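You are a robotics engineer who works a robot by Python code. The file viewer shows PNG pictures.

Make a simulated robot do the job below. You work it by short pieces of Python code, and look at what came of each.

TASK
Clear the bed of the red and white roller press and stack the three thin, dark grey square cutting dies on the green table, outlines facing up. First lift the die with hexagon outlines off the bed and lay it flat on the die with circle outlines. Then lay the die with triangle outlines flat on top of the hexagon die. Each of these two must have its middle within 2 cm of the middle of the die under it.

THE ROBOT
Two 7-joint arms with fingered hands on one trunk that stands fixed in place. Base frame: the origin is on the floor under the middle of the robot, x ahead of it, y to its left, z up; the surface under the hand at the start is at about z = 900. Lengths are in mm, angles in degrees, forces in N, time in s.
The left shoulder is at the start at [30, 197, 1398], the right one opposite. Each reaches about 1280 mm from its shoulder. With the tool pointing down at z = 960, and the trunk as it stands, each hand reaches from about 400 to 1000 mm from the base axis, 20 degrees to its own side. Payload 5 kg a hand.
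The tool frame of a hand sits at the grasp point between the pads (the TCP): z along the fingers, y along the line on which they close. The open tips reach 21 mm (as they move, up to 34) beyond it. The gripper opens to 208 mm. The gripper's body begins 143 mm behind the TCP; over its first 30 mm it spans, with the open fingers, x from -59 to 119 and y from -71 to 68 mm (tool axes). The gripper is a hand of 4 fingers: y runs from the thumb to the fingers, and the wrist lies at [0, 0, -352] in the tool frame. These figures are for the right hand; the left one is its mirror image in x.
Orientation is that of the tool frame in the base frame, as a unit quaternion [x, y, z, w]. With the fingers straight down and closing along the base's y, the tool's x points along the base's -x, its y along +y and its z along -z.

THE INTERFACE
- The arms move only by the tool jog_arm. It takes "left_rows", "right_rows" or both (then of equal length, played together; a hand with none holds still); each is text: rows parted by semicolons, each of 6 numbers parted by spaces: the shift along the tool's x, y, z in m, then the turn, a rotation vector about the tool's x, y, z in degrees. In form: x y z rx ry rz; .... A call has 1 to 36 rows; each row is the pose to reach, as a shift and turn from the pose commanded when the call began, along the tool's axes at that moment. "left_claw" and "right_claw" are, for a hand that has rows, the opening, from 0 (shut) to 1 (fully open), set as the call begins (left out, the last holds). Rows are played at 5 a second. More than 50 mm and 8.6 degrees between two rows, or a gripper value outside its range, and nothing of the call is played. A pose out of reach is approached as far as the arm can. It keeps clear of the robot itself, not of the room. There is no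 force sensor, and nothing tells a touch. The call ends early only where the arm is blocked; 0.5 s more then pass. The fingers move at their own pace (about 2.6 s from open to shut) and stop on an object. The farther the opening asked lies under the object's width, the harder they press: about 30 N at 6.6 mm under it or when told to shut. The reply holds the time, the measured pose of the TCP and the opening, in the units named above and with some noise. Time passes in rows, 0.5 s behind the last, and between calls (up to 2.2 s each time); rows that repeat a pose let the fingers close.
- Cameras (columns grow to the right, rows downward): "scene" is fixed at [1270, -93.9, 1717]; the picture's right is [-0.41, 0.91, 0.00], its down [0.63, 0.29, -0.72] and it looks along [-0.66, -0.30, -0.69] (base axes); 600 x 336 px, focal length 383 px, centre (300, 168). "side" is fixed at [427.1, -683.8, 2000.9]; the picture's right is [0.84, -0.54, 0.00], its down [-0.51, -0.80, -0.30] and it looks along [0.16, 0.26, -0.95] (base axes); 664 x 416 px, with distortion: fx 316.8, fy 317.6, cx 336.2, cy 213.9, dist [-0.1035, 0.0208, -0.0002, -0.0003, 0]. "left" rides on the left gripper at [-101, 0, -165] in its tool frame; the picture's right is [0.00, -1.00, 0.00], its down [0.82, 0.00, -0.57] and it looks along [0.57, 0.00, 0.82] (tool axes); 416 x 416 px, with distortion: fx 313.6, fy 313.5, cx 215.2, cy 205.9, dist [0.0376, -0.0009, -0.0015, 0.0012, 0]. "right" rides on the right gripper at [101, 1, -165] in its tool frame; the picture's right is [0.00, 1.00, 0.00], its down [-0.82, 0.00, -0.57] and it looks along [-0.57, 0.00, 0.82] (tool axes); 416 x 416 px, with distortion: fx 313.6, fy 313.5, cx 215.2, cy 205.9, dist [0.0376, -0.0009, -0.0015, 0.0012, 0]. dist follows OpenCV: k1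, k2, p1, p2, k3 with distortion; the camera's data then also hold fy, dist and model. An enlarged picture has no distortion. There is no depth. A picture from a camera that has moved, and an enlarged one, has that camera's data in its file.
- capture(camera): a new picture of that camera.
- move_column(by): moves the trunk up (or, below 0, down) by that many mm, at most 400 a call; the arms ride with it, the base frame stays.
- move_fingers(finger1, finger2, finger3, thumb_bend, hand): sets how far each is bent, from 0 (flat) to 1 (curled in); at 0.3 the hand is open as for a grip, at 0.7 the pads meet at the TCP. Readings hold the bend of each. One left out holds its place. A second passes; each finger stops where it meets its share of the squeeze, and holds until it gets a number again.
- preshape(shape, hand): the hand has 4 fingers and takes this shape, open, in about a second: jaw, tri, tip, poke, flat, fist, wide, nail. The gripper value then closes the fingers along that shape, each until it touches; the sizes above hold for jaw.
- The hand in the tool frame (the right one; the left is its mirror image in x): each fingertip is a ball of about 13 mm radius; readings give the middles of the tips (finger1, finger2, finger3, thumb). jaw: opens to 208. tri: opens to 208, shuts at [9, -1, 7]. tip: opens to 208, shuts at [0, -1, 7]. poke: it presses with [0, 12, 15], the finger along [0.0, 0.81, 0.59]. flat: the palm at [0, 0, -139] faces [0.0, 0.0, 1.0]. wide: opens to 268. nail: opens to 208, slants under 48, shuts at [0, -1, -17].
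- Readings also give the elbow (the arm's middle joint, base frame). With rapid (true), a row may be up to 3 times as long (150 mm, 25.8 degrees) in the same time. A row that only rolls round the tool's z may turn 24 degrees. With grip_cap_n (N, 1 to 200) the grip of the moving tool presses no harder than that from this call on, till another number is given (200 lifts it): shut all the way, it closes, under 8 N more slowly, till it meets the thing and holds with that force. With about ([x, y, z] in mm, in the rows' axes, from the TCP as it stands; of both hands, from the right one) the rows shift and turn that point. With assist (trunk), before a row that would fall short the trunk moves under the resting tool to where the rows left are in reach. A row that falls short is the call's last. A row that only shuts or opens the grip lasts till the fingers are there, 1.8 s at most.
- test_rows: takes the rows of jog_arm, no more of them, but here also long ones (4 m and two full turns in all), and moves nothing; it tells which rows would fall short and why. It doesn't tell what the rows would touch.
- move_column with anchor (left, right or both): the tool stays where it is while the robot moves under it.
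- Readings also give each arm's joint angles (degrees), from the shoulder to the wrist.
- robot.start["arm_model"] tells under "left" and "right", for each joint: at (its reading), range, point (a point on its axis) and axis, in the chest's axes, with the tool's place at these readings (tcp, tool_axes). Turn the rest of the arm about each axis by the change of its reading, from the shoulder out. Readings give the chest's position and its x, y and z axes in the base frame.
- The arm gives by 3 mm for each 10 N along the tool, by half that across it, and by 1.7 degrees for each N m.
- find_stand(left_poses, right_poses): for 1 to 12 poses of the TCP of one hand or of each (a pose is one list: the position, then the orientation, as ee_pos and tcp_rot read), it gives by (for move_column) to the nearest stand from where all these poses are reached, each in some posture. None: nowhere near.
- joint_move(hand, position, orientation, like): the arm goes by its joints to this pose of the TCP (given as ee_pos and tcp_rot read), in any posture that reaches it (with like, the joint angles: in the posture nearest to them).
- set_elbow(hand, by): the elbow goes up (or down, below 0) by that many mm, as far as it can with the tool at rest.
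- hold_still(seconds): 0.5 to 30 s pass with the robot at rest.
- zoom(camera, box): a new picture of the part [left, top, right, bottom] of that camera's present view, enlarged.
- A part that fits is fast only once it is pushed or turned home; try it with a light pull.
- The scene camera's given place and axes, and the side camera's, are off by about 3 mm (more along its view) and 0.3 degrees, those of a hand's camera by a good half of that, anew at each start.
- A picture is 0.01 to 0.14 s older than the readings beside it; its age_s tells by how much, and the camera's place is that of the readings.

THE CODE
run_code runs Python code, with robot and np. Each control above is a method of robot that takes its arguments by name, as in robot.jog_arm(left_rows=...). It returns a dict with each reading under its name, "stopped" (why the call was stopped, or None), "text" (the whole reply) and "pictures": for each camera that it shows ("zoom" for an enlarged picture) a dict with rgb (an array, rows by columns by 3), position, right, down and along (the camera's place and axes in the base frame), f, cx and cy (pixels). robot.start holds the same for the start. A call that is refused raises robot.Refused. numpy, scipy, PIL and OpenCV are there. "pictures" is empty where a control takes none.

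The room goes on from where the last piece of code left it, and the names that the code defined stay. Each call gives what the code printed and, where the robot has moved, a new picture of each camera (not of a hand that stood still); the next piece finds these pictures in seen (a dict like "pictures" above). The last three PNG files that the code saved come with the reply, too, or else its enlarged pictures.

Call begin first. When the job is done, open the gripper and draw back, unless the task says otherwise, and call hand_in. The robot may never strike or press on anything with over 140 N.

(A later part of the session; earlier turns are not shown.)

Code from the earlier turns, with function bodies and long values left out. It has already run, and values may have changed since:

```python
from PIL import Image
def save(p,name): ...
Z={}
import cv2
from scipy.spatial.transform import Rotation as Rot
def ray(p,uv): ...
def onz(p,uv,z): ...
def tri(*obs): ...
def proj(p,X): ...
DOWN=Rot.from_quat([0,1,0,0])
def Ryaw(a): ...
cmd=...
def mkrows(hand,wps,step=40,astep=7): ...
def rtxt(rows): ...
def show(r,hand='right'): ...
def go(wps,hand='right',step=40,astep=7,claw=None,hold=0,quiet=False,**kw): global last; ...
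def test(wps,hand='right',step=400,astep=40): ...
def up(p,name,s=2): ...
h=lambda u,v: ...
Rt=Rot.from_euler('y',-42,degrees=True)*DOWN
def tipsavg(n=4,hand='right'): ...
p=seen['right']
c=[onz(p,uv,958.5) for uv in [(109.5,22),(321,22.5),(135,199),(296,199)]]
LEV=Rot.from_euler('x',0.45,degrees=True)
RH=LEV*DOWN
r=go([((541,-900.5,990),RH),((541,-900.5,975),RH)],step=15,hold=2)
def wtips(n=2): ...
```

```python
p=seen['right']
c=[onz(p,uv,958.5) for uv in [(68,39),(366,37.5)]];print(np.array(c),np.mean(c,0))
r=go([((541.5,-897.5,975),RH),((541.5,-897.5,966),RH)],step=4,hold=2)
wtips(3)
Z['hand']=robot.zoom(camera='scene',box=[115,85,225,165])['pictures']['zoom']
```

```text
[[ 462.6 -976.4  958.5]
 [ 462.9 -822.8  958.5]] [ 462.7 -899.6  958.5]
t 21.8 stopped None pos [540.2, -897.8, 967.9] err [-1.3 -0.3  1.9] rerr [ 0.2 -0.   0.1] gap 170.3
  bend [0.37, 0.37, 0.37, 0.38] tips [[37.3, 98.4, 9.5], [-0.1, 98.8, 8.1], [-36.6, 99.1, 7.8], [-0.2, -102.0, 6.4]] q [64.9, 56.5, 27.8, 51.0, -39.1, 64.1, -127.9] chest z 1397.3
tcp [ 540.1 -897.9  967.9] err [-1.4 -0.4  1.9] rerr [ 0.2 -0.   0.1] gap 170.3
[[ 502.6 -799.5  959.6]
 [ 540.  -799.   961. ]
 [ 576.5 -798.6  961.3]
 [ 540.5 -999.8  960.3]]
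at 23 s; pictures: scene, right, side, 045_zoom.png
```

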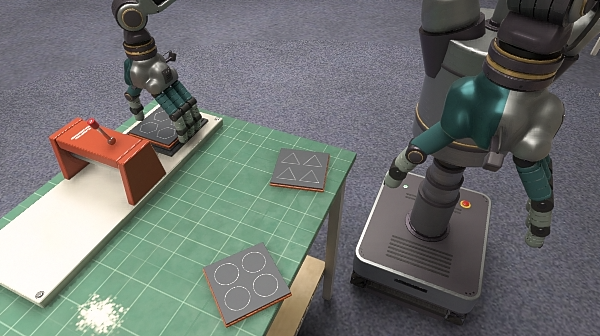

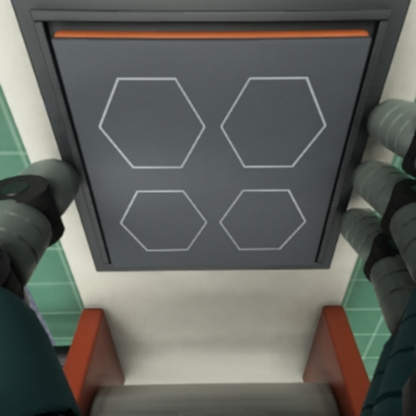

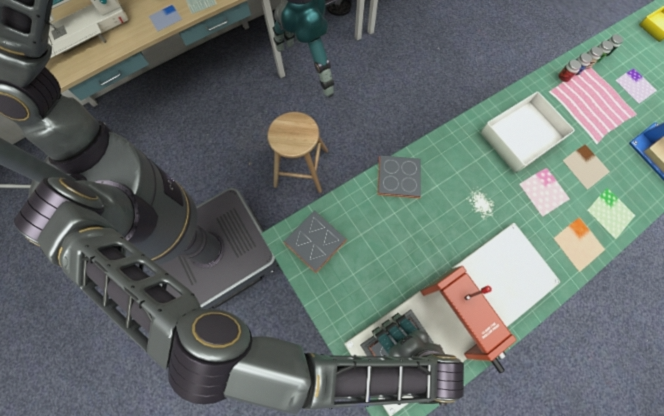

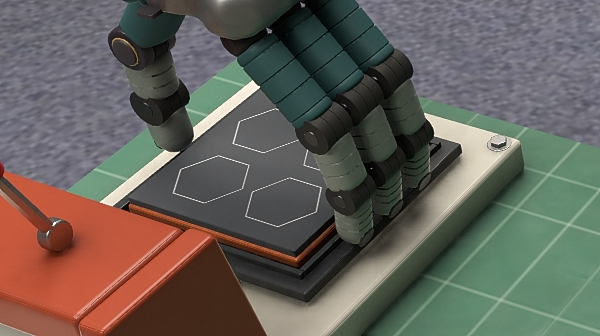

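```python
r=go([((541.5,-897.5,965.5),RH)],claw=0.69,hold=5)
wtips(2)
Z['hand']=robot.zoom(camera='scene',box=[115,85,225,165])['pictures']['zoom']
Z['th']=robot.zoom(camera='right',box=[20,120,140,240])['pictures']['zoom']
Z['fi']=robot.zoom(camera='right',box=[270,90,416,236])['pictures']['zoom']
```

```text
t 25.6 stopped None pos [541.2, -897.2, 969.6] err [-0.3  0.3  4.1] rerr [-0.3  0.   0. ] gap 147.7
  bend [0.42, 0.42, 0.42, 0.42] tips [[37.4, 86.2, 8.7], [0.1, 86.3, 8.7], [-37.8, 87.1, 8.9], [0.9, -90.7, 5.9]] q [64.7, 56.1, 27.6, 51.6, -39.5, 63.6, -127.3] chest z 1398.2
tcp [ 541.2 -897.3  969.6] err [-0.3  0.2  4.1] rerr [-0.3 -0.1  0.1] gap 148.0
[[ 503.7 -811.1  961. ]
 [ 541.  -811.   961.1]
 [ 578.9 -810.1  960.9]
 [ 540.4 -988.   963.5]]
at 27 s; pictures: scene, right, side, 050_zoom.png, 051_zoom.png, 052_zoom.png
```

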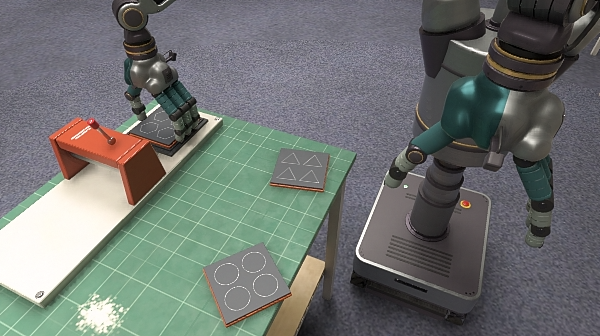

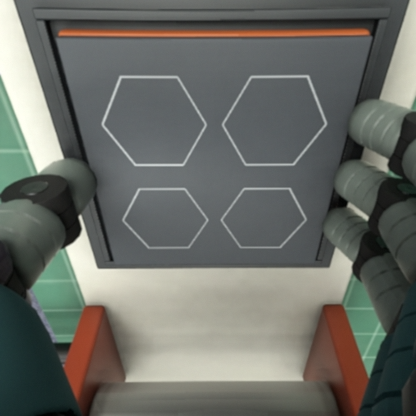

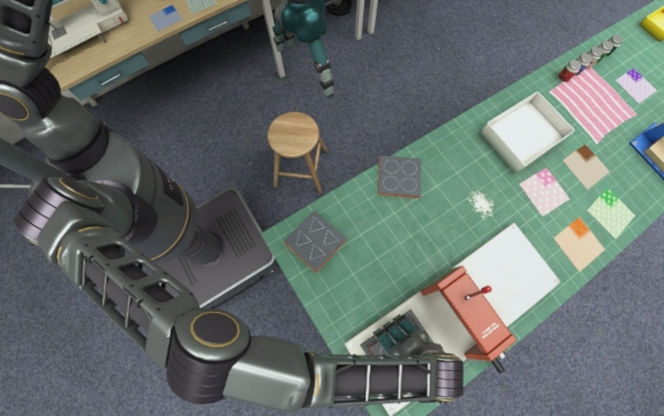

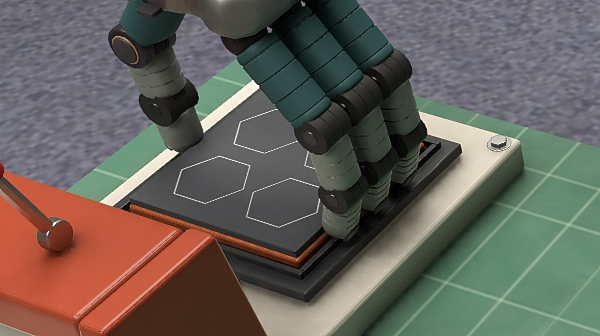

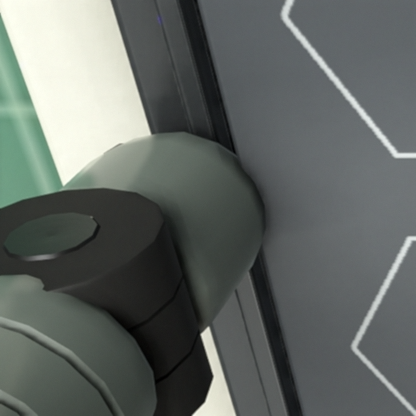

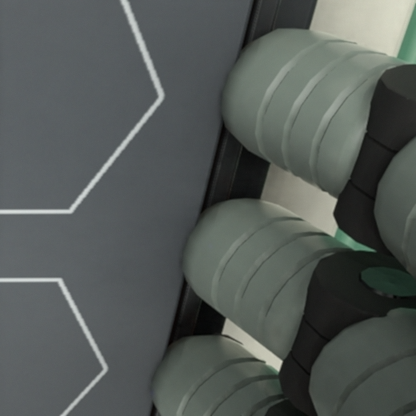

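```python
before=robot.capture(camera='right')['pictures']['right']
r=go([((541.5,-897.5,972),RH)],step=2,hold=2)
wtips(2)
after=robot.capture(camera='right')['pictures']['right']
Image.fromarray(np.hstack([cv2.resize(k['rgb'],None,fx=2,fy=2,interpolation=cv2.INTER_CUBIC) for k in (before,after)])).save('a.png')
Z['hand']=robot.zoom(camera='scene',box=[115,95,215,160])['pictures']['zoom'];up(Z['hand'],'b.png')
```

```text
t 28.2 stopped None pos [541.1, -897.8, 973.7] err [-0.4 -0.3  1.7] rerr [ 0.1 -0.   0.1] gap 148.0
  bend [0.41, 0.42, 0.42, 0.42] tips [[37.4, 86.2, 8.7], [0.1, 86.3, 8.7], [-37.8, 87.1, 8.9], [0.9, -90.7, 5.9]] q [64.9, 55.9, 27.8, 51.6, -39.1, 64.1, -127.7] chest z 1398.1
tcp [ 541.  -897.9  973.8] err [-0.5 -0.4  1.8] rerr [ 0.1 -0.   0.1] gap 148.0
[[ 503.4 -811.7  966. ]
 [ 540.7 -811.5  966. ]
 [ 578.6 -810.6  965.8]
 [ 540.3 -988.5  967. ]]
at 29 s; pictures: scene, right, side, a.png, b.png
```

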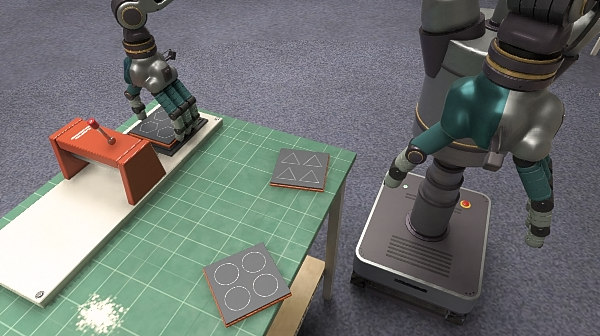

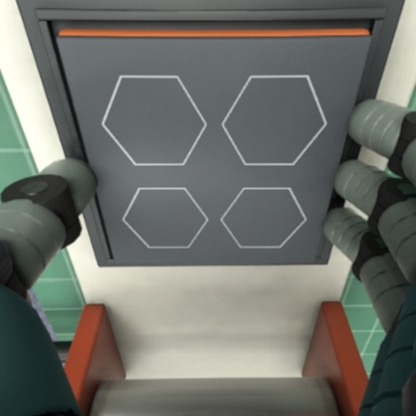

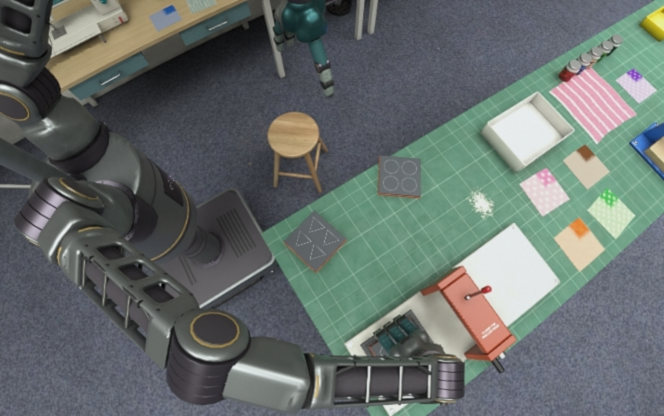

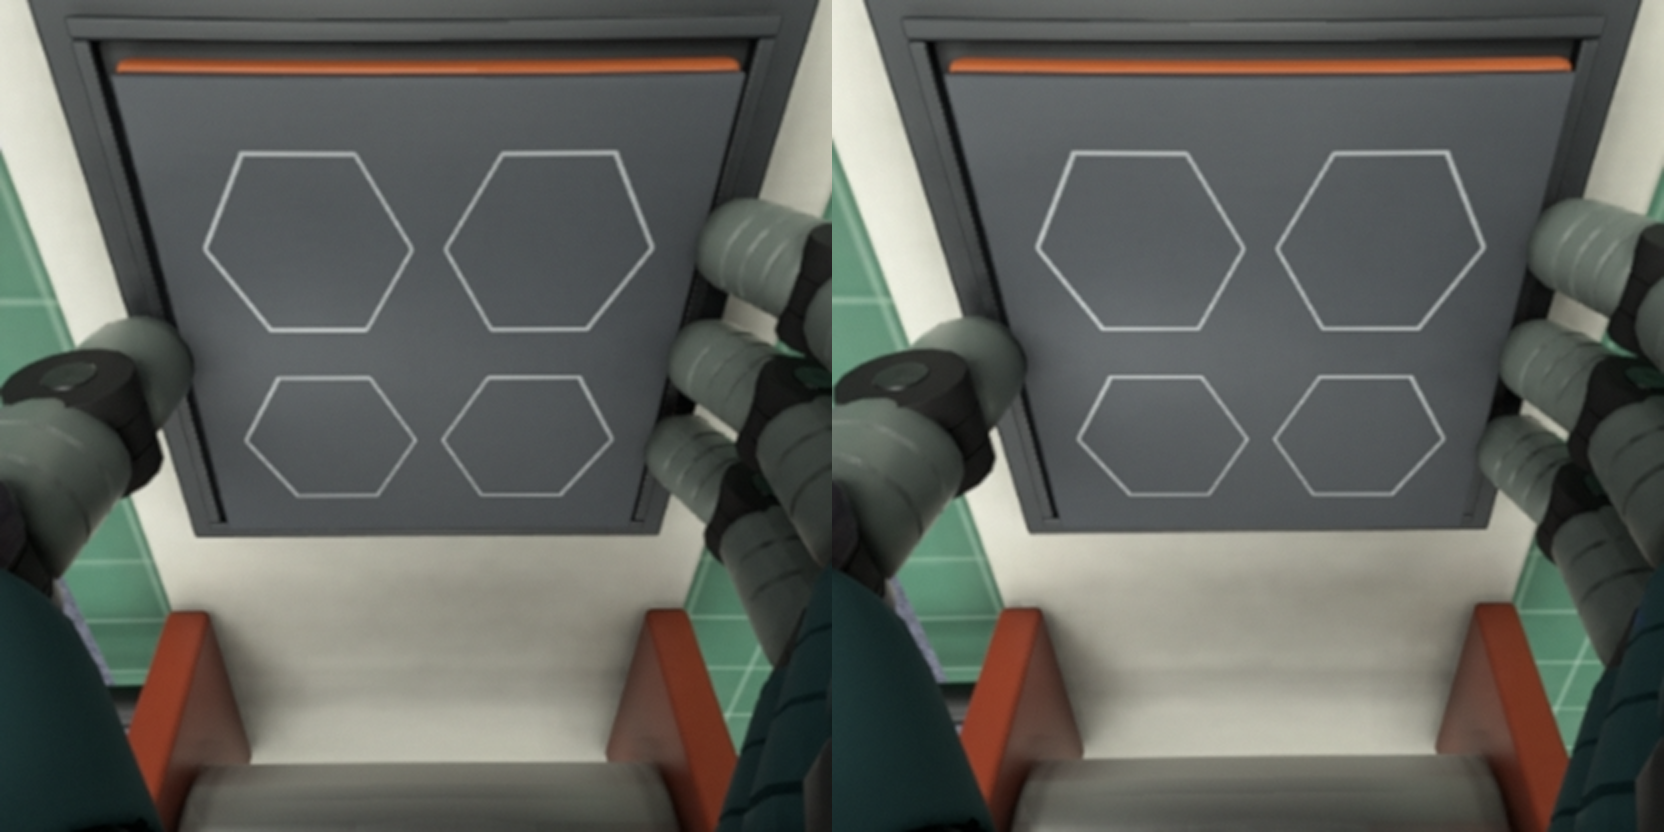

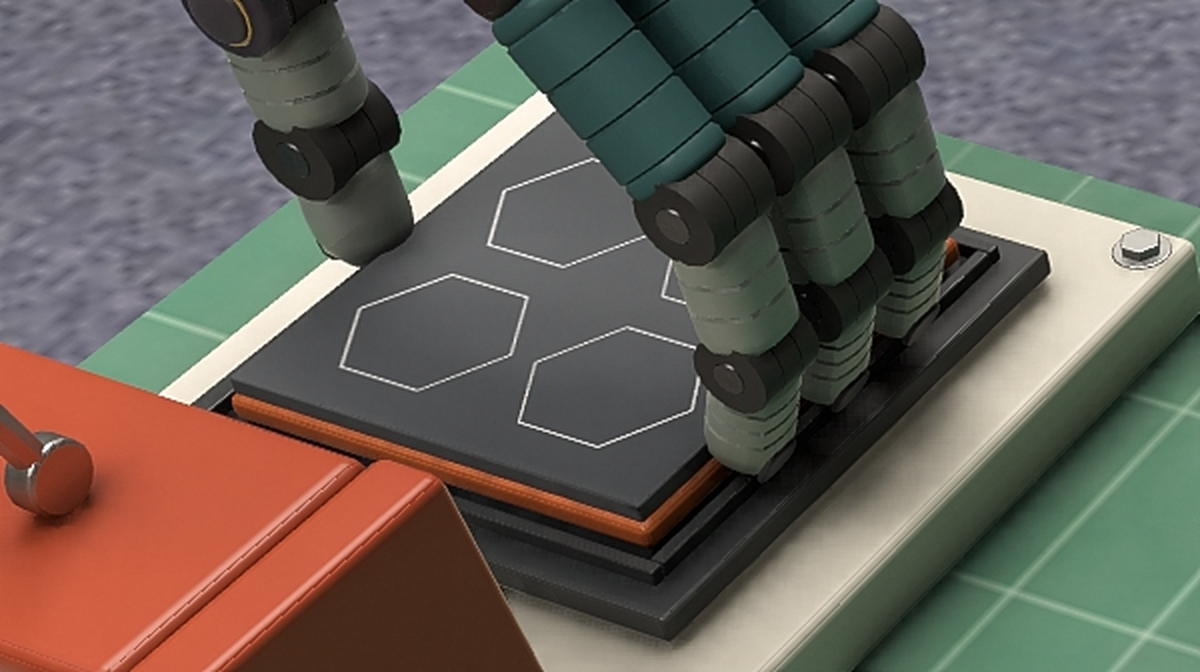

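```python
r=go([((541.5,-897.5,982),RH)],step=3,hold=1)
robot.hold_still(seconds=3)
wtips(1)
after2=robot.capture(camera='right')['pictures']['right']
def hexpts(p,guess):
    g=cv2.cvtColor(p['rgb'],cv2.COLOR_RGB2GRAY).astype(np.float32)
    out=[]
    for (u,v,w,hh) in guess:
        s=g[v-hh:v+hh,u-w:u+w];m=np.clip(s-np.median(s)-25,0,None);yy,xx=np.mgrid[v-hh:v+hh,u-w:u+w]
        out.append([(m*xx).sum()/m.sum(),(m*yy).sum()/m.sum()])
    return np.array(out)
gs=[(155,120,57,52),(274,120,57,52),(165,217,47,36),(263,217,47,36)]
for p in (before,after,after2): print(np.round(hexpts(p,gs),2).ravel())
Z['hand']=robot.zoom(camera='scene',box=[115,90,215,155])['pictures']['zoom'];up(Z['hand'],'b.png')
```

```text
t 30.8 stopped None pos [541.0, -897.2, 983.6] err [-0.5  0.3  1.6] rerr [ 0.  -0.   0.1] gap 148.0
  bend [0.41, 0.42, 0.42, 0.42] tips [[37.4, 86.2, 8.7], [0.1, 86.3, 8.7], [-37.8, 87.1, 8.9], [0.9, -90.7, 5.9]] q [64.8, 54.9, 27.8, 52.0, -38.8, 64.5, -127.6] chest z 1398.1
tcp [ 540.3 -896.4  983.8] err [-1.2  1.1  1.8] rerr [ 0.1 -0.   0.1] gap 148.0
[[ 502.7 -810.2  976. ]
 [ 540.  -810.   976. ]
 [ 577.9 -809.1  975.8]
 [ 539.6 -987.   977. ]]
[148.2 122.3 275.2 116.6 160.1 206.4 263.5 208.7]
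[148.  119.4 274.5 116.  160.1 206.3 264.  209.8]
[148.2 119.1 274.7 115.6 160.2 206.1 263.4 209.4]
at 34 s; pictures: scene, right, side, b.png
```

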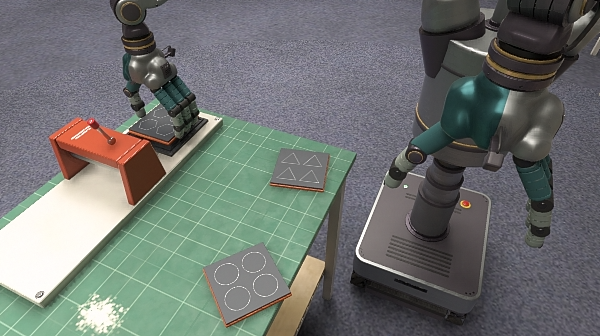

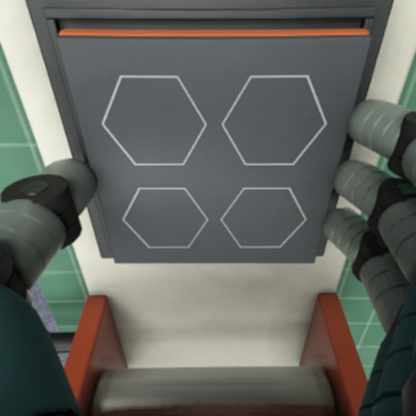

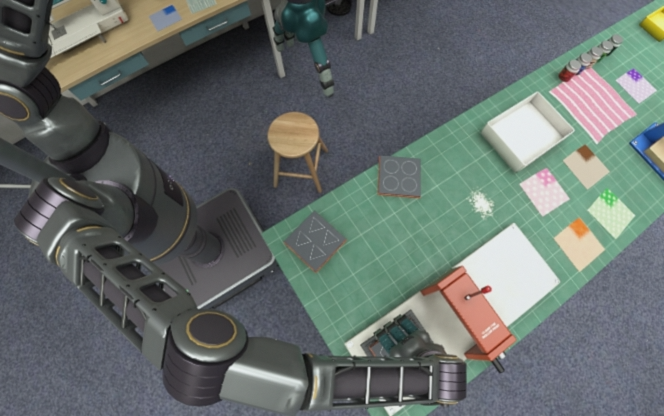

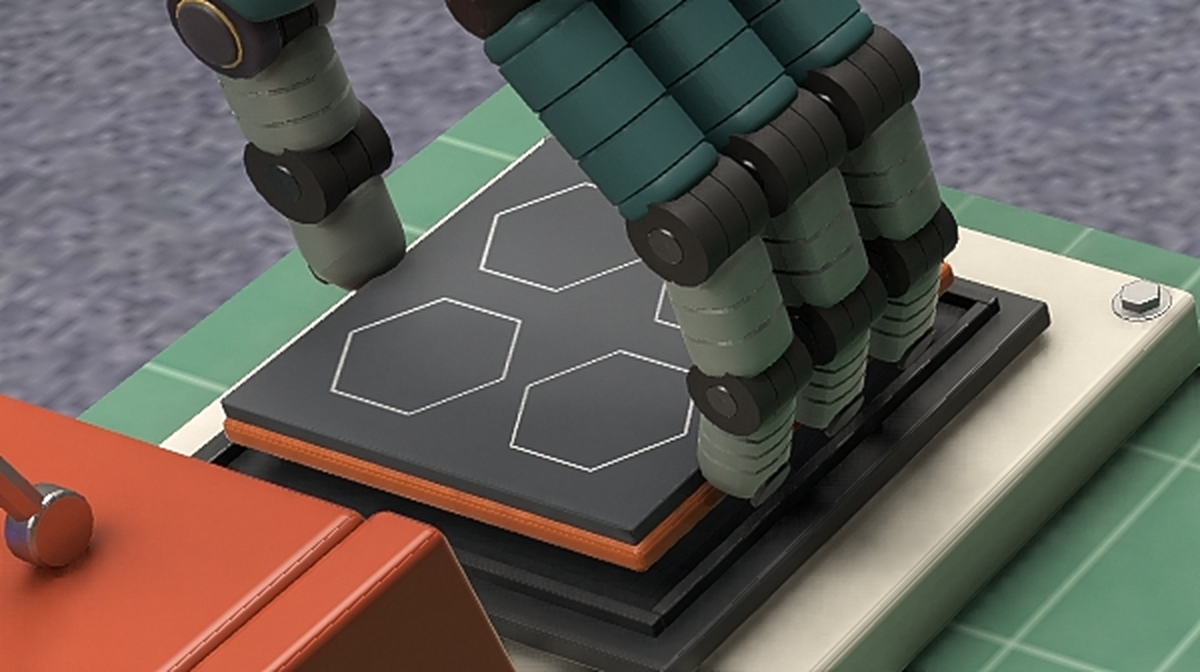

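```python
def RY(a): return Rot.from_euler('z',a,degrees=True)*RH
for a in (52.2,-37.8):
    test([((541,-897,990),RH),((545,-670,990),RH),((720,-550,965),RY(a/2)),((899,-394,965),RY(a)),((899,-394,940),RY(a))])
r=go([((541.5,-897.5,990),RH),((541.5,-890,990),RH),((550,-670,990),RH),((570,-655,980),RH)],step=12,hold=1)
```

```text
every row is in reach
right fingertips at the last pose, as now bent (base frame): [[806.0, -369.0, 934.0], [829.0, -340.0, 934.0], [852.0, -311.0, 934.0], [970.0, -449.0, 935.0]]
every row is in reach
right fingertips at the last pose, as now bent (base frame): [[922.0, -302.0, 934.0], [951.0, -325.0, 934.0], [981.0, -347.0, 934.0], [842.0, -465.0, 935.0]]
t 39.6 stopped None pos [569.3, -653.7, 981.2] err [-0.7  1.3  1.2] rerr [0.  0.1 0.1] gap 142.6
  bend [0.43, 0.43, 0.43, 0.43] tips [[37.7, 83.1, 9.2], [-0.5, 84.3, 7.9], [-36.3, 84.4, 8.2], [-0.5, -87.4, 6.9]] q [57.1, 40.7, 24.8, 91.1, -44.8, 46.7, -99.1] chest z 1396.3
at 40 s; pictures: scene, right, side
```

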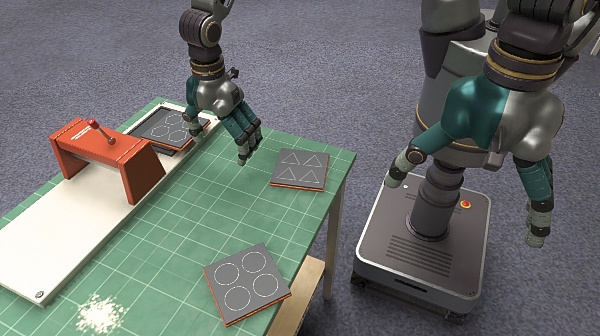

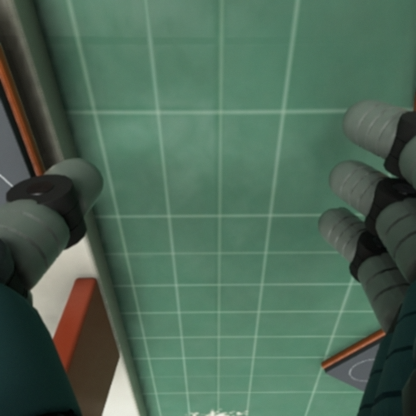

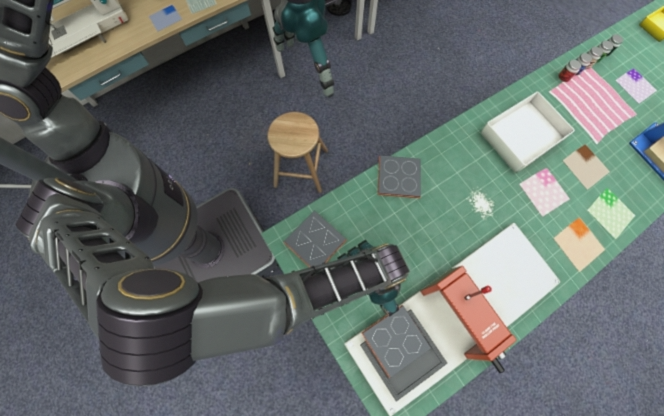

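```python
Z['d1']=robot.zoom(camera='scene',box=[120,92,230,164])['pictures']['zoom'];up(Z['d1'],'a.png')
Z['d2']=robot.zoom(camera='side',box=[330,298,480,402])['pictures']['zoom'];up(Z['d2'],'b.png')
r=go([((570,-655,1070),RH),((500,-845,1070),RH)],step=30,claw=1.0,hold=2)
```

```text
t 42.3 stopped None pos [499.5, -844.8, 1070.3] err [-0.5  0.2  0.3] rerr [ 0.1 -0.   0.1] gap 208.0
  bend [0.3, 0.3, 0.3, 0.3] tips [[37.5, 117.3, 8.1], [-0.1, 116.4, 8.5], [-37.3, 117.7, 9.0], [0.1, -118.7, 5.7]] q [69.3, 40.3, 29.8, 71.5, -36.6, 61.2, -123.2] chest z 1395.8
at 42 s; pictures: scene, right, side, a.png, b.png
```

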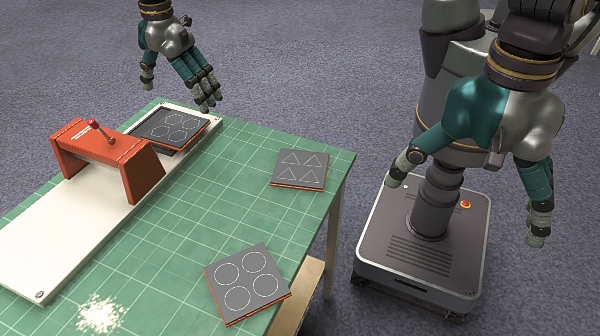

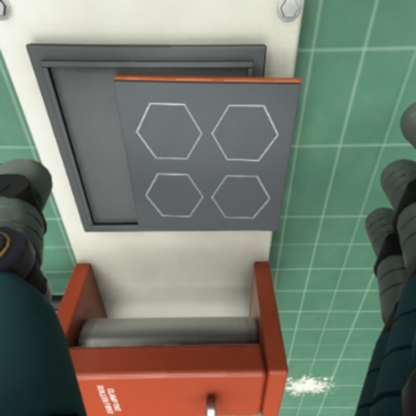

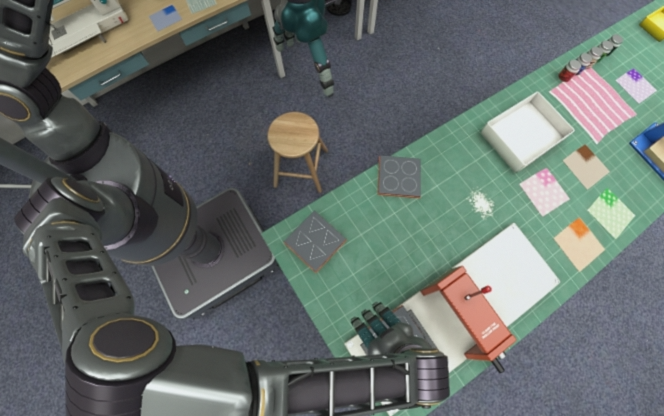

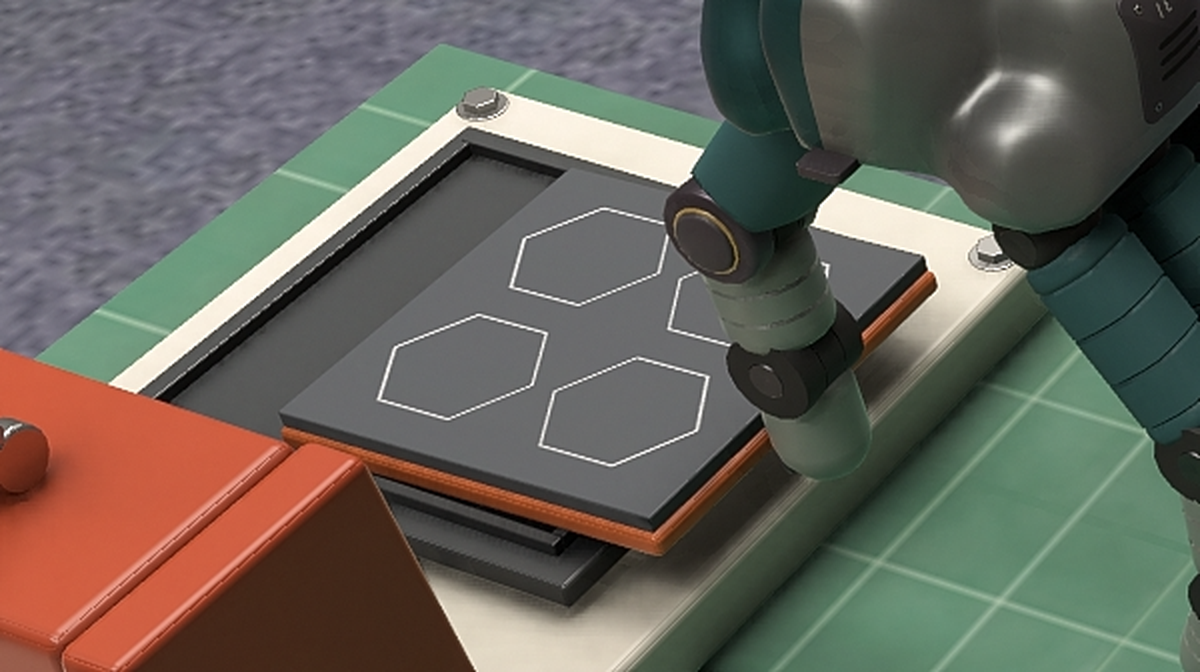

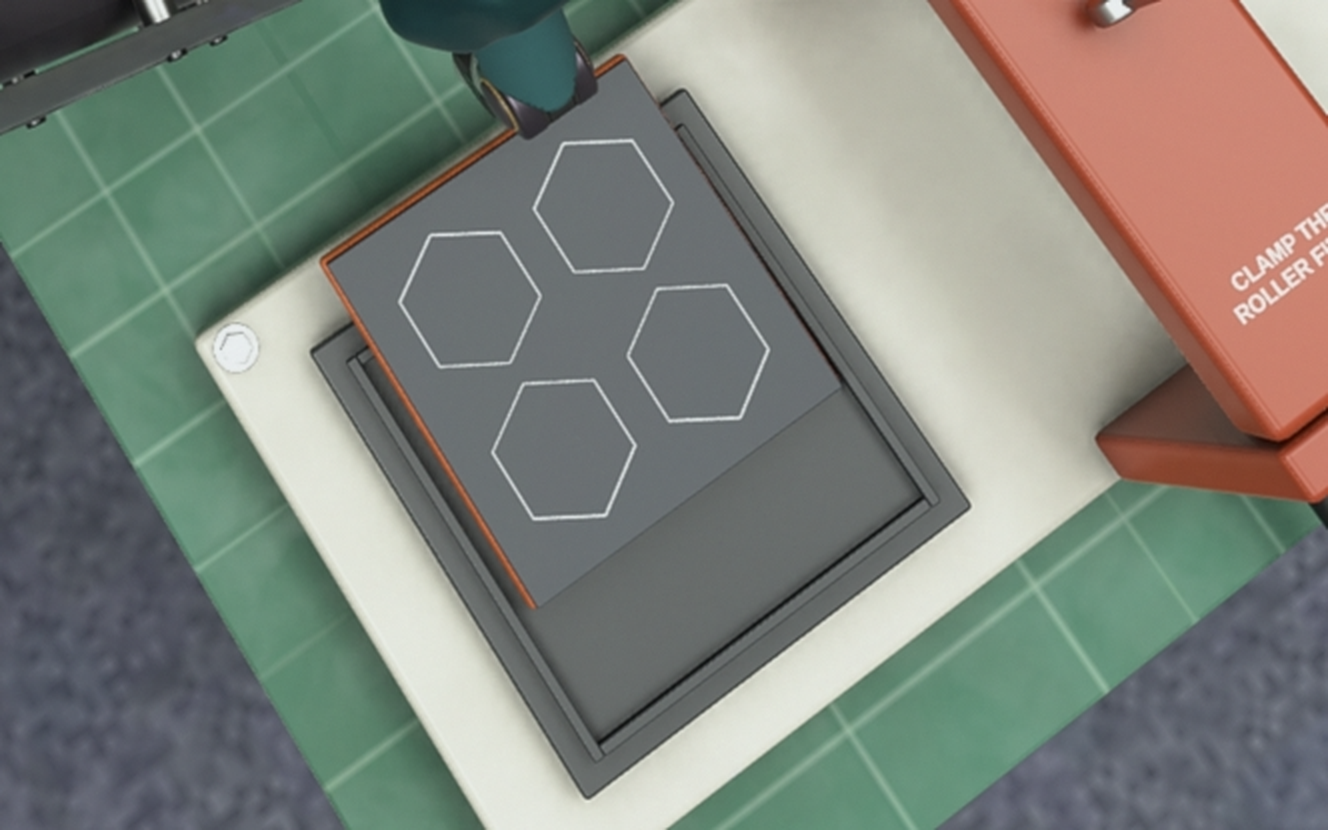

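```python
Z['d3']=robot.zoom(camera='right',box=[100,52,320,272])['pictures']['zoom'];up(Z['d3'],'a.png')
for a,b in [((570,169),(538,606)),((924,256),(329,263)),((651,520),(625,61)),((280,412),(841,387))]:
    print(tri((Z['d1'],h(*a)),(Z['d2'],h(*b))))
```

```text
(array([ 465.8, -933.9,  954.8]), array([2.7, 2.7]))
(array([ 467. , -778.1,  964.3]), array([2.5, 2.5]))
(array([ 621.1, -779.3,  963. ]), array([2.1, 2.1]))
(array([ 620.7, -934.6,  955.2]), array([1.8, 1.8]))
at 42 s; pictures: a.png
```

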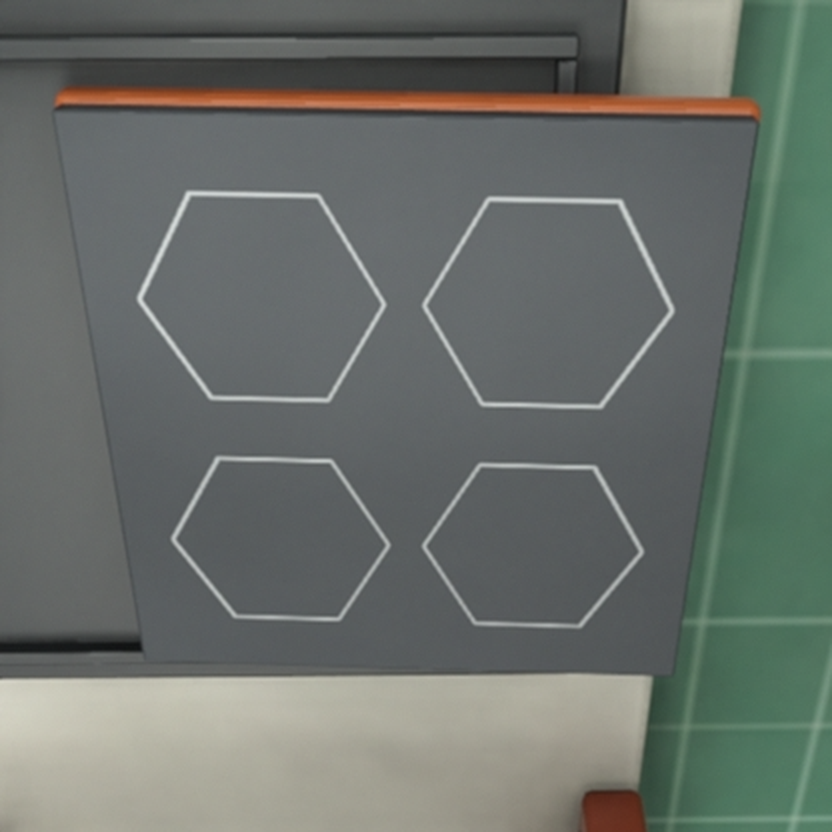

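```python
c=np.array([onz(Z['d3'],h(*uv),z) for uv,z in [((55,110),958.5),((758,121),966),((673,674),966),((144,660),958.5)]]);print(c,c.mean(0))
cx,cy=c.mean(0)[:2]
RG=Rot.from_euler('z',-0.4,degrees=True)*DOWN
r=go([((cx+0.7,cy+1.5,1030),RG)],claw=0.85,hold=2,step=25,quiet=True)
r=go([((cx+0.7,cy+1.5,985),RG),((cx+0.7,cy+1.5,970),RG)],step=12,hold=2)
wtips(2)
Z['hand']=robot.zoom(camera='scene',box=[125,95,230,162])['pictures']['zoom'];up(Z['hand'],'b.png')
```

```text
[[ 463.8 -928.4  958.5]
 [ 465.  -773.3  966. ]
 [ 621.1 -774.5  966. ]
 [ 620.3 -931.   958.5]] [ 542.5 -851.8  962.2]
t 45.5 stopped None pos [542.2, -849.6, 971.8] err [-1.   0.7  1.8] rerr [ 0.1  0.2 -0.1] gap 175.5
  bend [0.36, 0.36, 0.36, 0.37] tips [[37.5, 101.3, 8.0], [-0.5, 100.8, 8.7], [-36.2, 101.6, 8.7], [0.0, -104.3, 7.0]] q [64.3, 50.7, 26.1, 63.7, -39.6, 58.2, -120.9] chest z 1396.5
tcp [ 542.4 -849.4  971.7] err [-0.8  0.9  1.7] rerr [ 0.1  0.2 -0.1] gap 175.5
[[ 505.7 -747.8  964.1]
 [ 543.7 -748.6  963.2]
 [ 579.4 -748.1  963.1]
 [ 541.5 -953.7  964.5]]
at 47 s; pictures: scene, right, side, b.png
```

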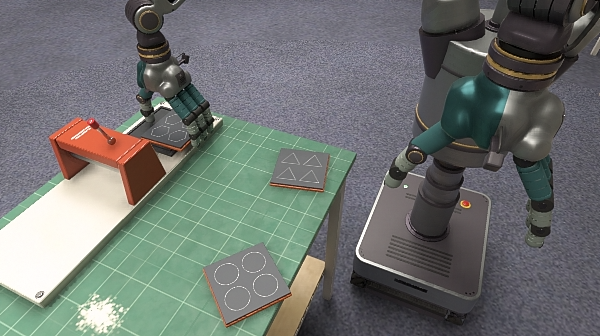

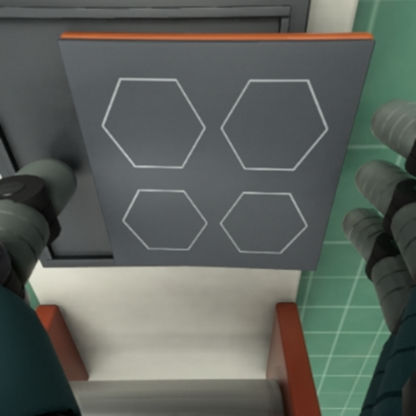

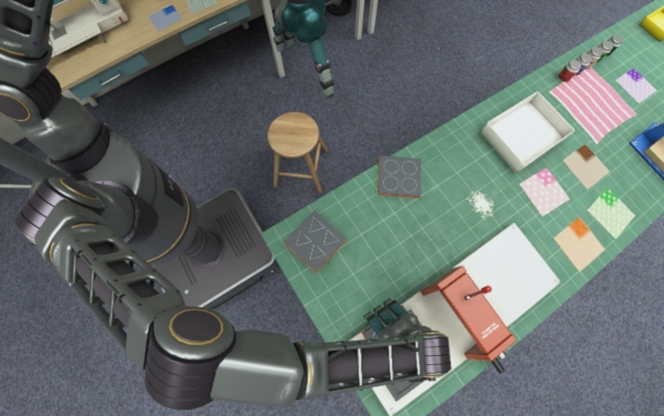

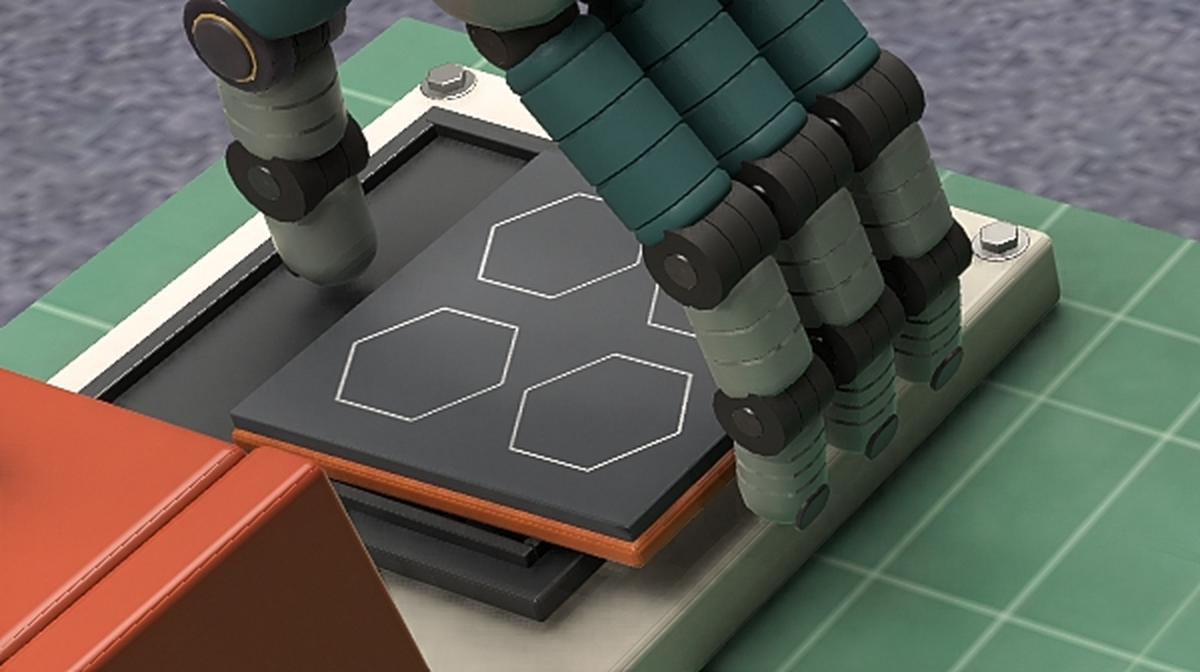

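```python
for z in (965,963,961.5,960):
    r=go([((cx+0.7,cy+1.0,z),RG)],step=3,hold=1,quiet=True)
    print(z);W=wtips(2)
```

```text
965
tcp [ 542.4 -850.5  966.4] err [-0.8  0.4  1.4] rerr [ 0.1  0.2 -0.1] gap 175.5
[[ 505.7 -748.8  958.8]
 [ 543.7 -749.6  957.9]
 [ 579.4 -749.1  957.8]
 [ 541.5 -954.7  959.2]]
963
tcp [ 542.  -850.4  964.8] err [-1.2  0.4  1.8] rerr [ 0.1  0.2 -0.1] gap 175.5
[[ 505.3 -748.8  957. ]
 [ 543.3 -749.6  956.1]
 [ 579.  -749.1  956. ]
 [ 541.1 -954.7  957.6]]
961.5
tcp [ 542.5 -850.5  963. ] err [-0.7  0.3  1.5] rerr [-0.3  0.3 -0.1] gap 176.2
[[ 505.8 -749.   954.7]
 [ 543.8 -749.8  953.8]
 [ 579.5 -749.3  953.6]
 [ 541.6 -954.5  958.3]]
960
tcp [ 541.4 -850.7  962.9] err [-1.8  0.1  2.9] rerr [-0.3  0.2  0.1] gap 176.6
[[ 504.5 -749.2  954.4]
 [ 542.5 -750.   953.6]
 [ 578.2 -749.4  953.4]
 [ 540.6 -954.5  959. ]]
at 54 s; pictures: scene, right, side
```

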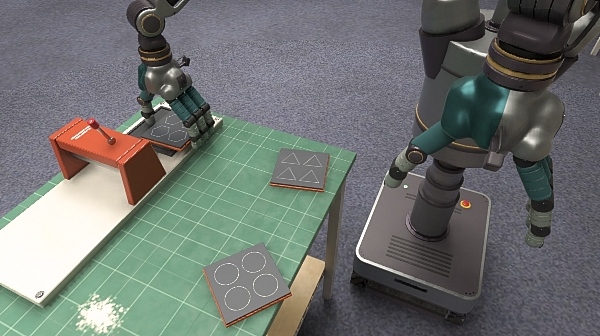

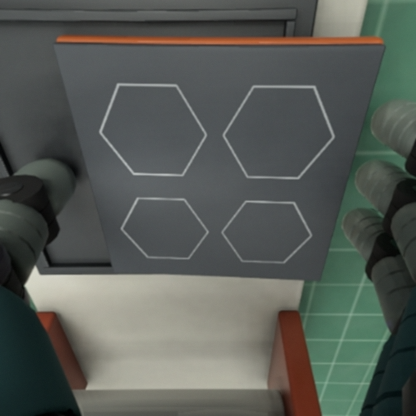

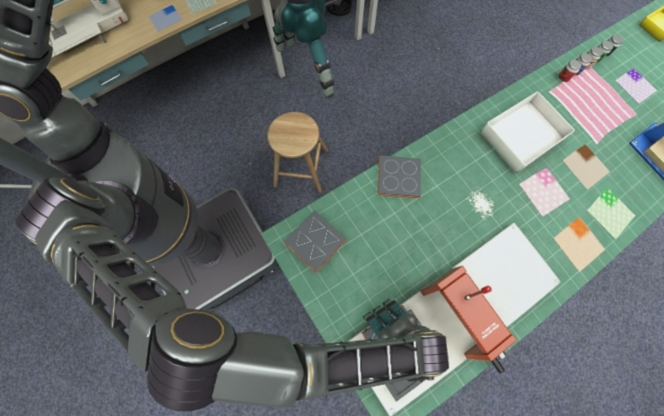

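```python
r=go([((cx+0.7,cy+1.0,961.6),RG)],step=3,hold=1,quiet=True)
r=go([((cx+0.7,cy+1.0,961.6),RG)],claw=0.55,hold=6)
wtips(2)
before=robot.capture(camera='right')['pictures']['right']
r=go([((cx+0.7,cy+1.0,967),RG)],step=2,hold=1,quiet=True)
wtips(2)
after=robot.capture(camera='right')['pictures']['right']
Image.fromarray(np.hstack([cv2.resize(k['rgb'],None,fx=2,fy=2,interpolation=cv2.INTER_CUBIC) for k in (before,after)])).save('a.png')
Z['hand']=robot.zoom(camera='scene',box=[125,95,230,162])['pictures']['zoom'];up(Z['hand'],'b.png')
Z['th']=robot.zoom(camera='right',box=[20,120,140,240])['pictures']['zoom']
Z['fi']=robot.zoom(camera='right',box=[290,90,416,216])['pictures']['zoom']
Image.fromarray(np.hstack([cv2.resize(Z[k]['rgb'],None,fx=1.5,fy=1.5,interpolation=cv2.INTER_CUBIC) for k in ('th','fi')])).save('c.png')
```

```text
t 56.7 stopped None pos [542.7, -850.1, 964.4] err [-0.5  0.7  2.8] rerr [-0.5  0.1 -0.1] gap 148.9
  bend [0.42, 0.42, 0.42, 0.42] tips [[36.5, 86.1, 8.7], [-0.7, 86.0, 8.9], [-37.1, 85.1, 9.4], [0.0, -93.7, 5.6]] q [65.1, 51.3, 27.3, 64.1, -41.4, 57.5, -120.0] chest z 1394.7
tcp [ 542.7 -850.1  964.4] err [-0.5  0.7  2.8] rerr [-0.5  0.1 -0.1] gap 148.9
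[[ 506.9 -763.8  955.1]
 [ 544.1 -764.2  954.8]
 [ 580.5 -765.4  954.2]
 [ 541.9 -943.8  959.6]]
tcp [ 542.3 -851.7  968.2] err [-0.9 -0.9  1.2] rerr [ 0.2  0.1 -0.1] gap 148.8
[[ 506.5 -765.3  959.9]
 [ 543.7 -765.7  959.6]
 [ 580.1 -766.9  959.1]
 [ 541.5 -945.4  962.2]]
at 60 s; pictures: scene, right, side, a.png, b.png, c.png
```

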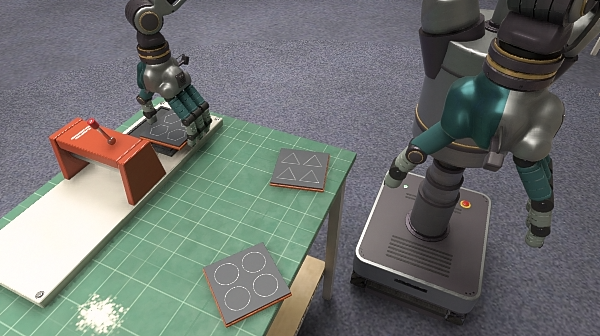

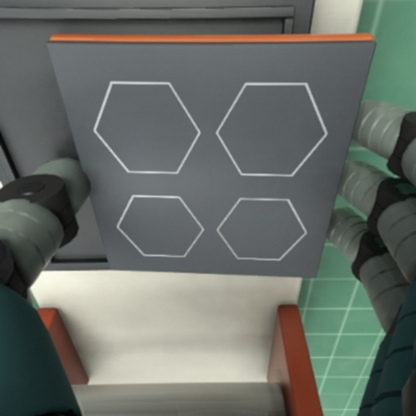

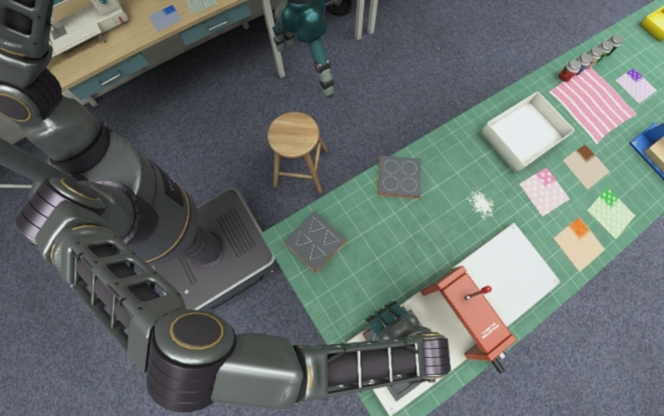

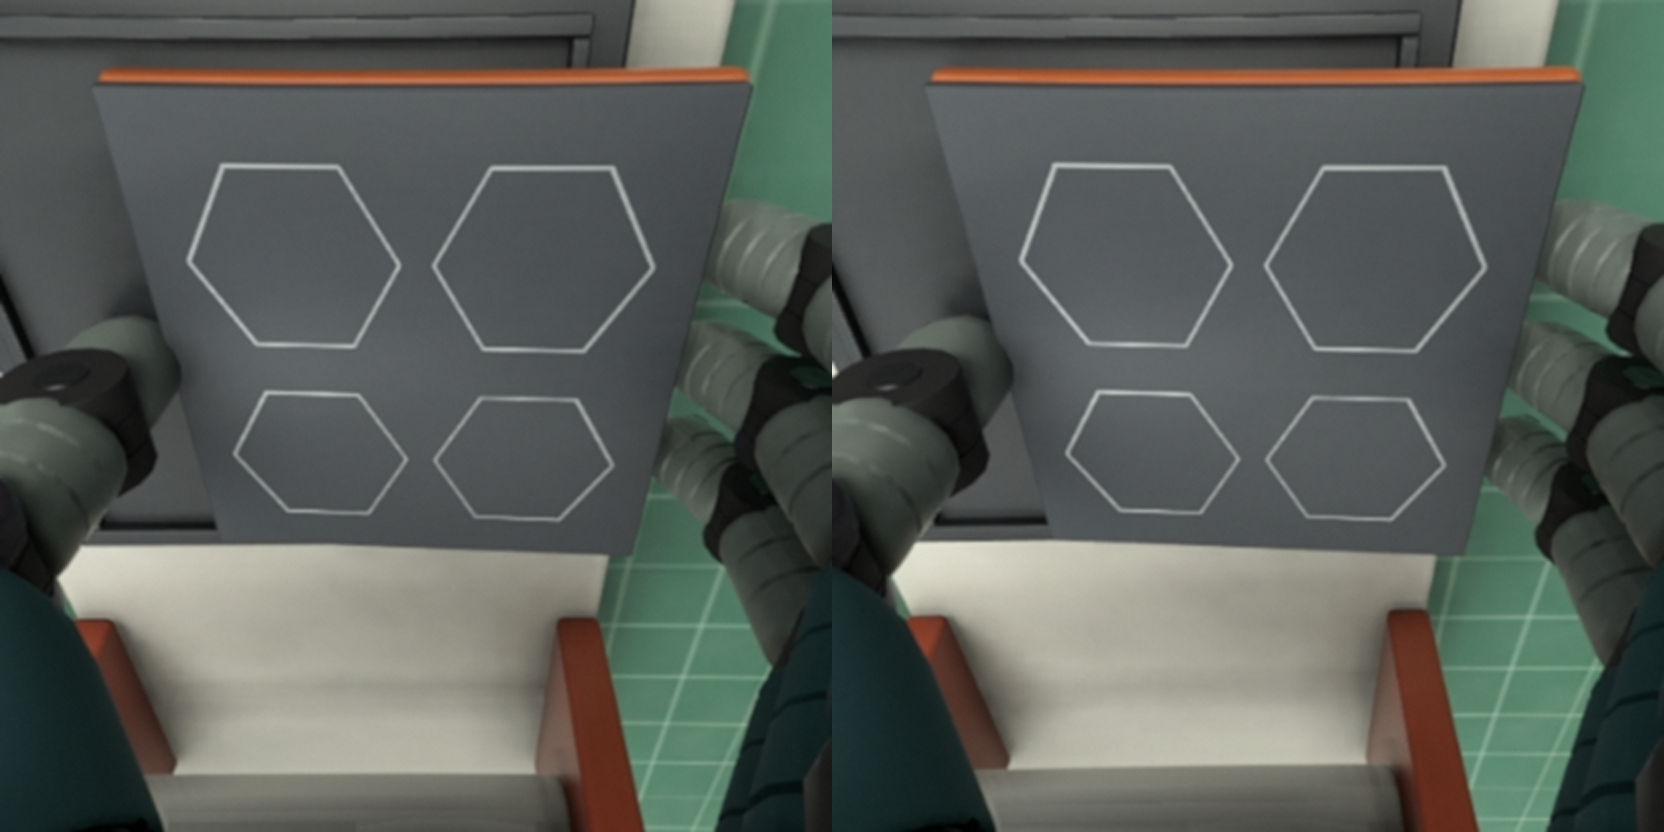

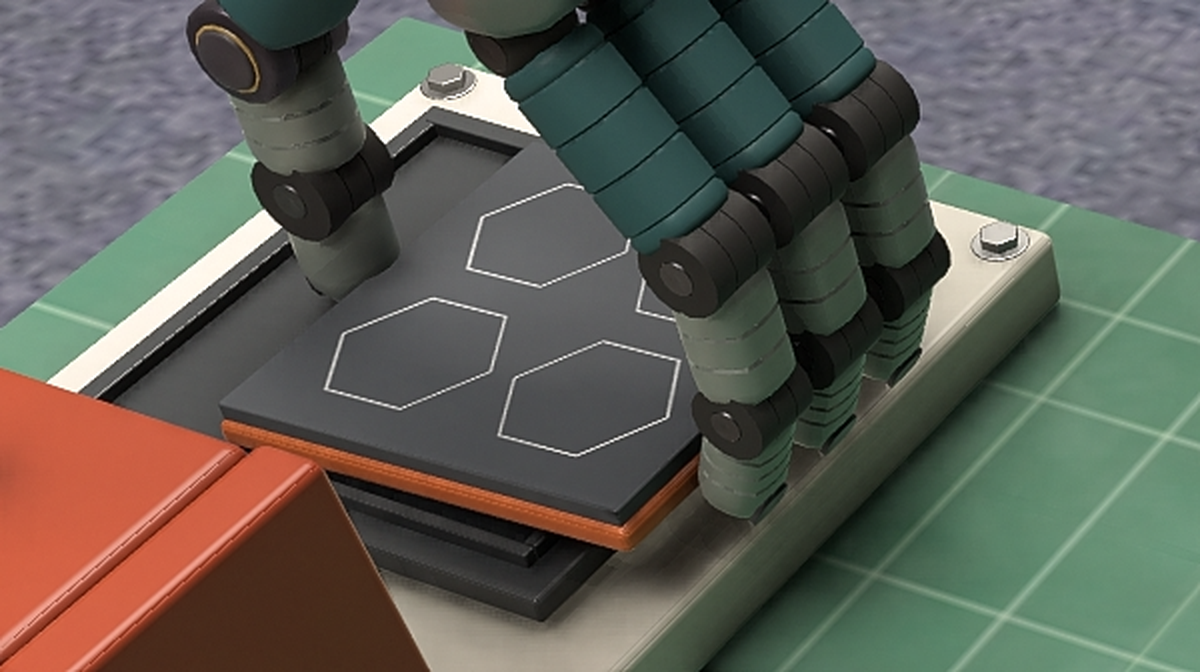

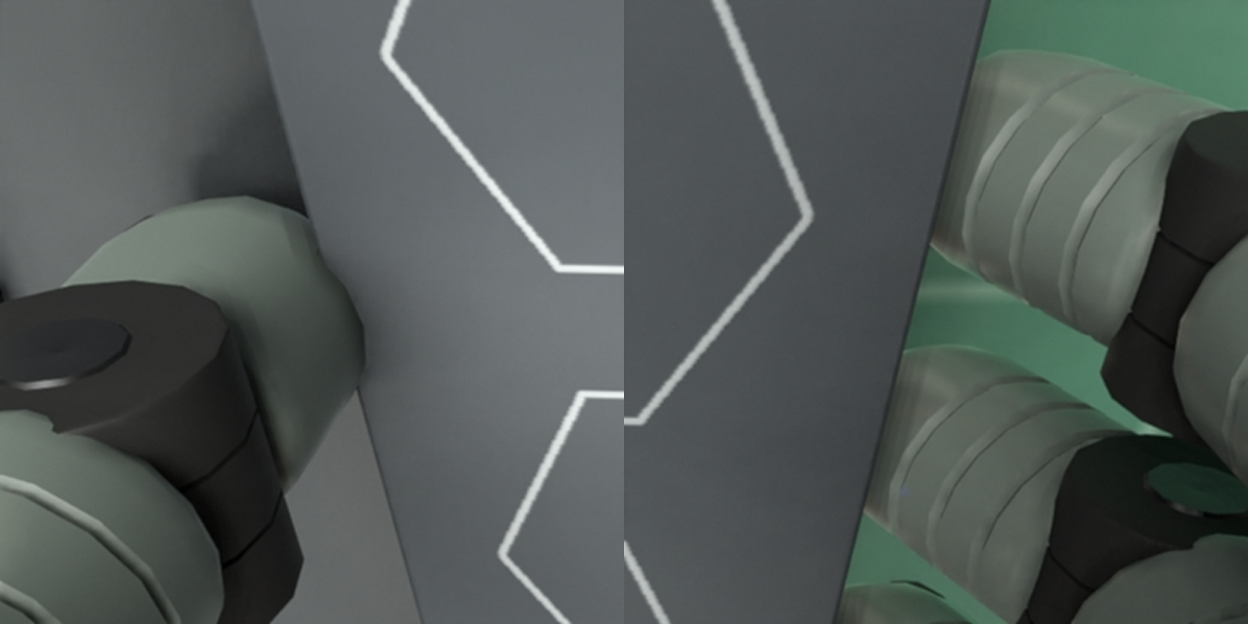

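```python
def shift(p0,p1,boxes=((85,70,205,180),(210,70,335,185),(112,190,208,265),(212,192,312,268))):
    out=[]
    for (a,b,c_,d) in boxes:
        g0=cv2.cvtColor(p0['rgb'],cv2.COLOR_RGB2GRAY).astype(np.float32)[b:d,a:c_];g1=cv2.cvtColor(p1['rgb'],cv2.COLOR_RGB2GRAY).astype(np.float32)[b:d,a:c_]
        f=lambda g:np.clip(g-cv2.medianBlur(g.astype(np.uint8),11)-10,0,None)
        (dx,dy),q=cv2.phaseCorrelate(cv2.GaussianBlur(f(g0),(0,0),1),cv2.GaussianBlur(f(g1),(0,0),1));out.append((round(dx,2),round(dy,2)))
    return out
def cam(): return robot.capture(camera='right')['pictures']['right']
x0,y0=cx+0.7,cy+1.0
r=go([((x0,y0,969),RG)],quiet=True)
r=robot.hold_still(seconds=8);print(r['right_finger_gap'],shift(after,cam()))
for k in range(2):
    r=go([((x0,y0+24,969),RG),((x0,y0,969),RG),((x0,y0+24,969),RG),((x0,y0,969),RG)],step=12,hold=1,quiet=True)
    print(r['right_finger_gap'],r['right_fingertips'],shift(after,cam()))
```

```text
148.8 [(-0.07, 0.02), (0.48, -0.0), (-0.01, 0.46), (-0.01, -0.03)]
148.8 [[36.5, 86.1, 8.7], [-0.7, 86.0, 8.9], [-37.1, 85.1, 9.4], [0.0, -93.7, 5.6]] [(-0.01, 0.03), (0.4, 0.03), (-0.04, 0.5), (-0.01, -0.02)]
148.8 [[36.5, 86.1, 8.7], [-0.7, 86.0, 8.9], [-37.1, 85.1, 9.4], [0.0, -93.7, 5.6]] [(-0.03, 0.11), (0.39, 0.02), (-0.04, 0.57), (-0.02, -0.04)]
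at 73 s; pictures: scene, right, side
```

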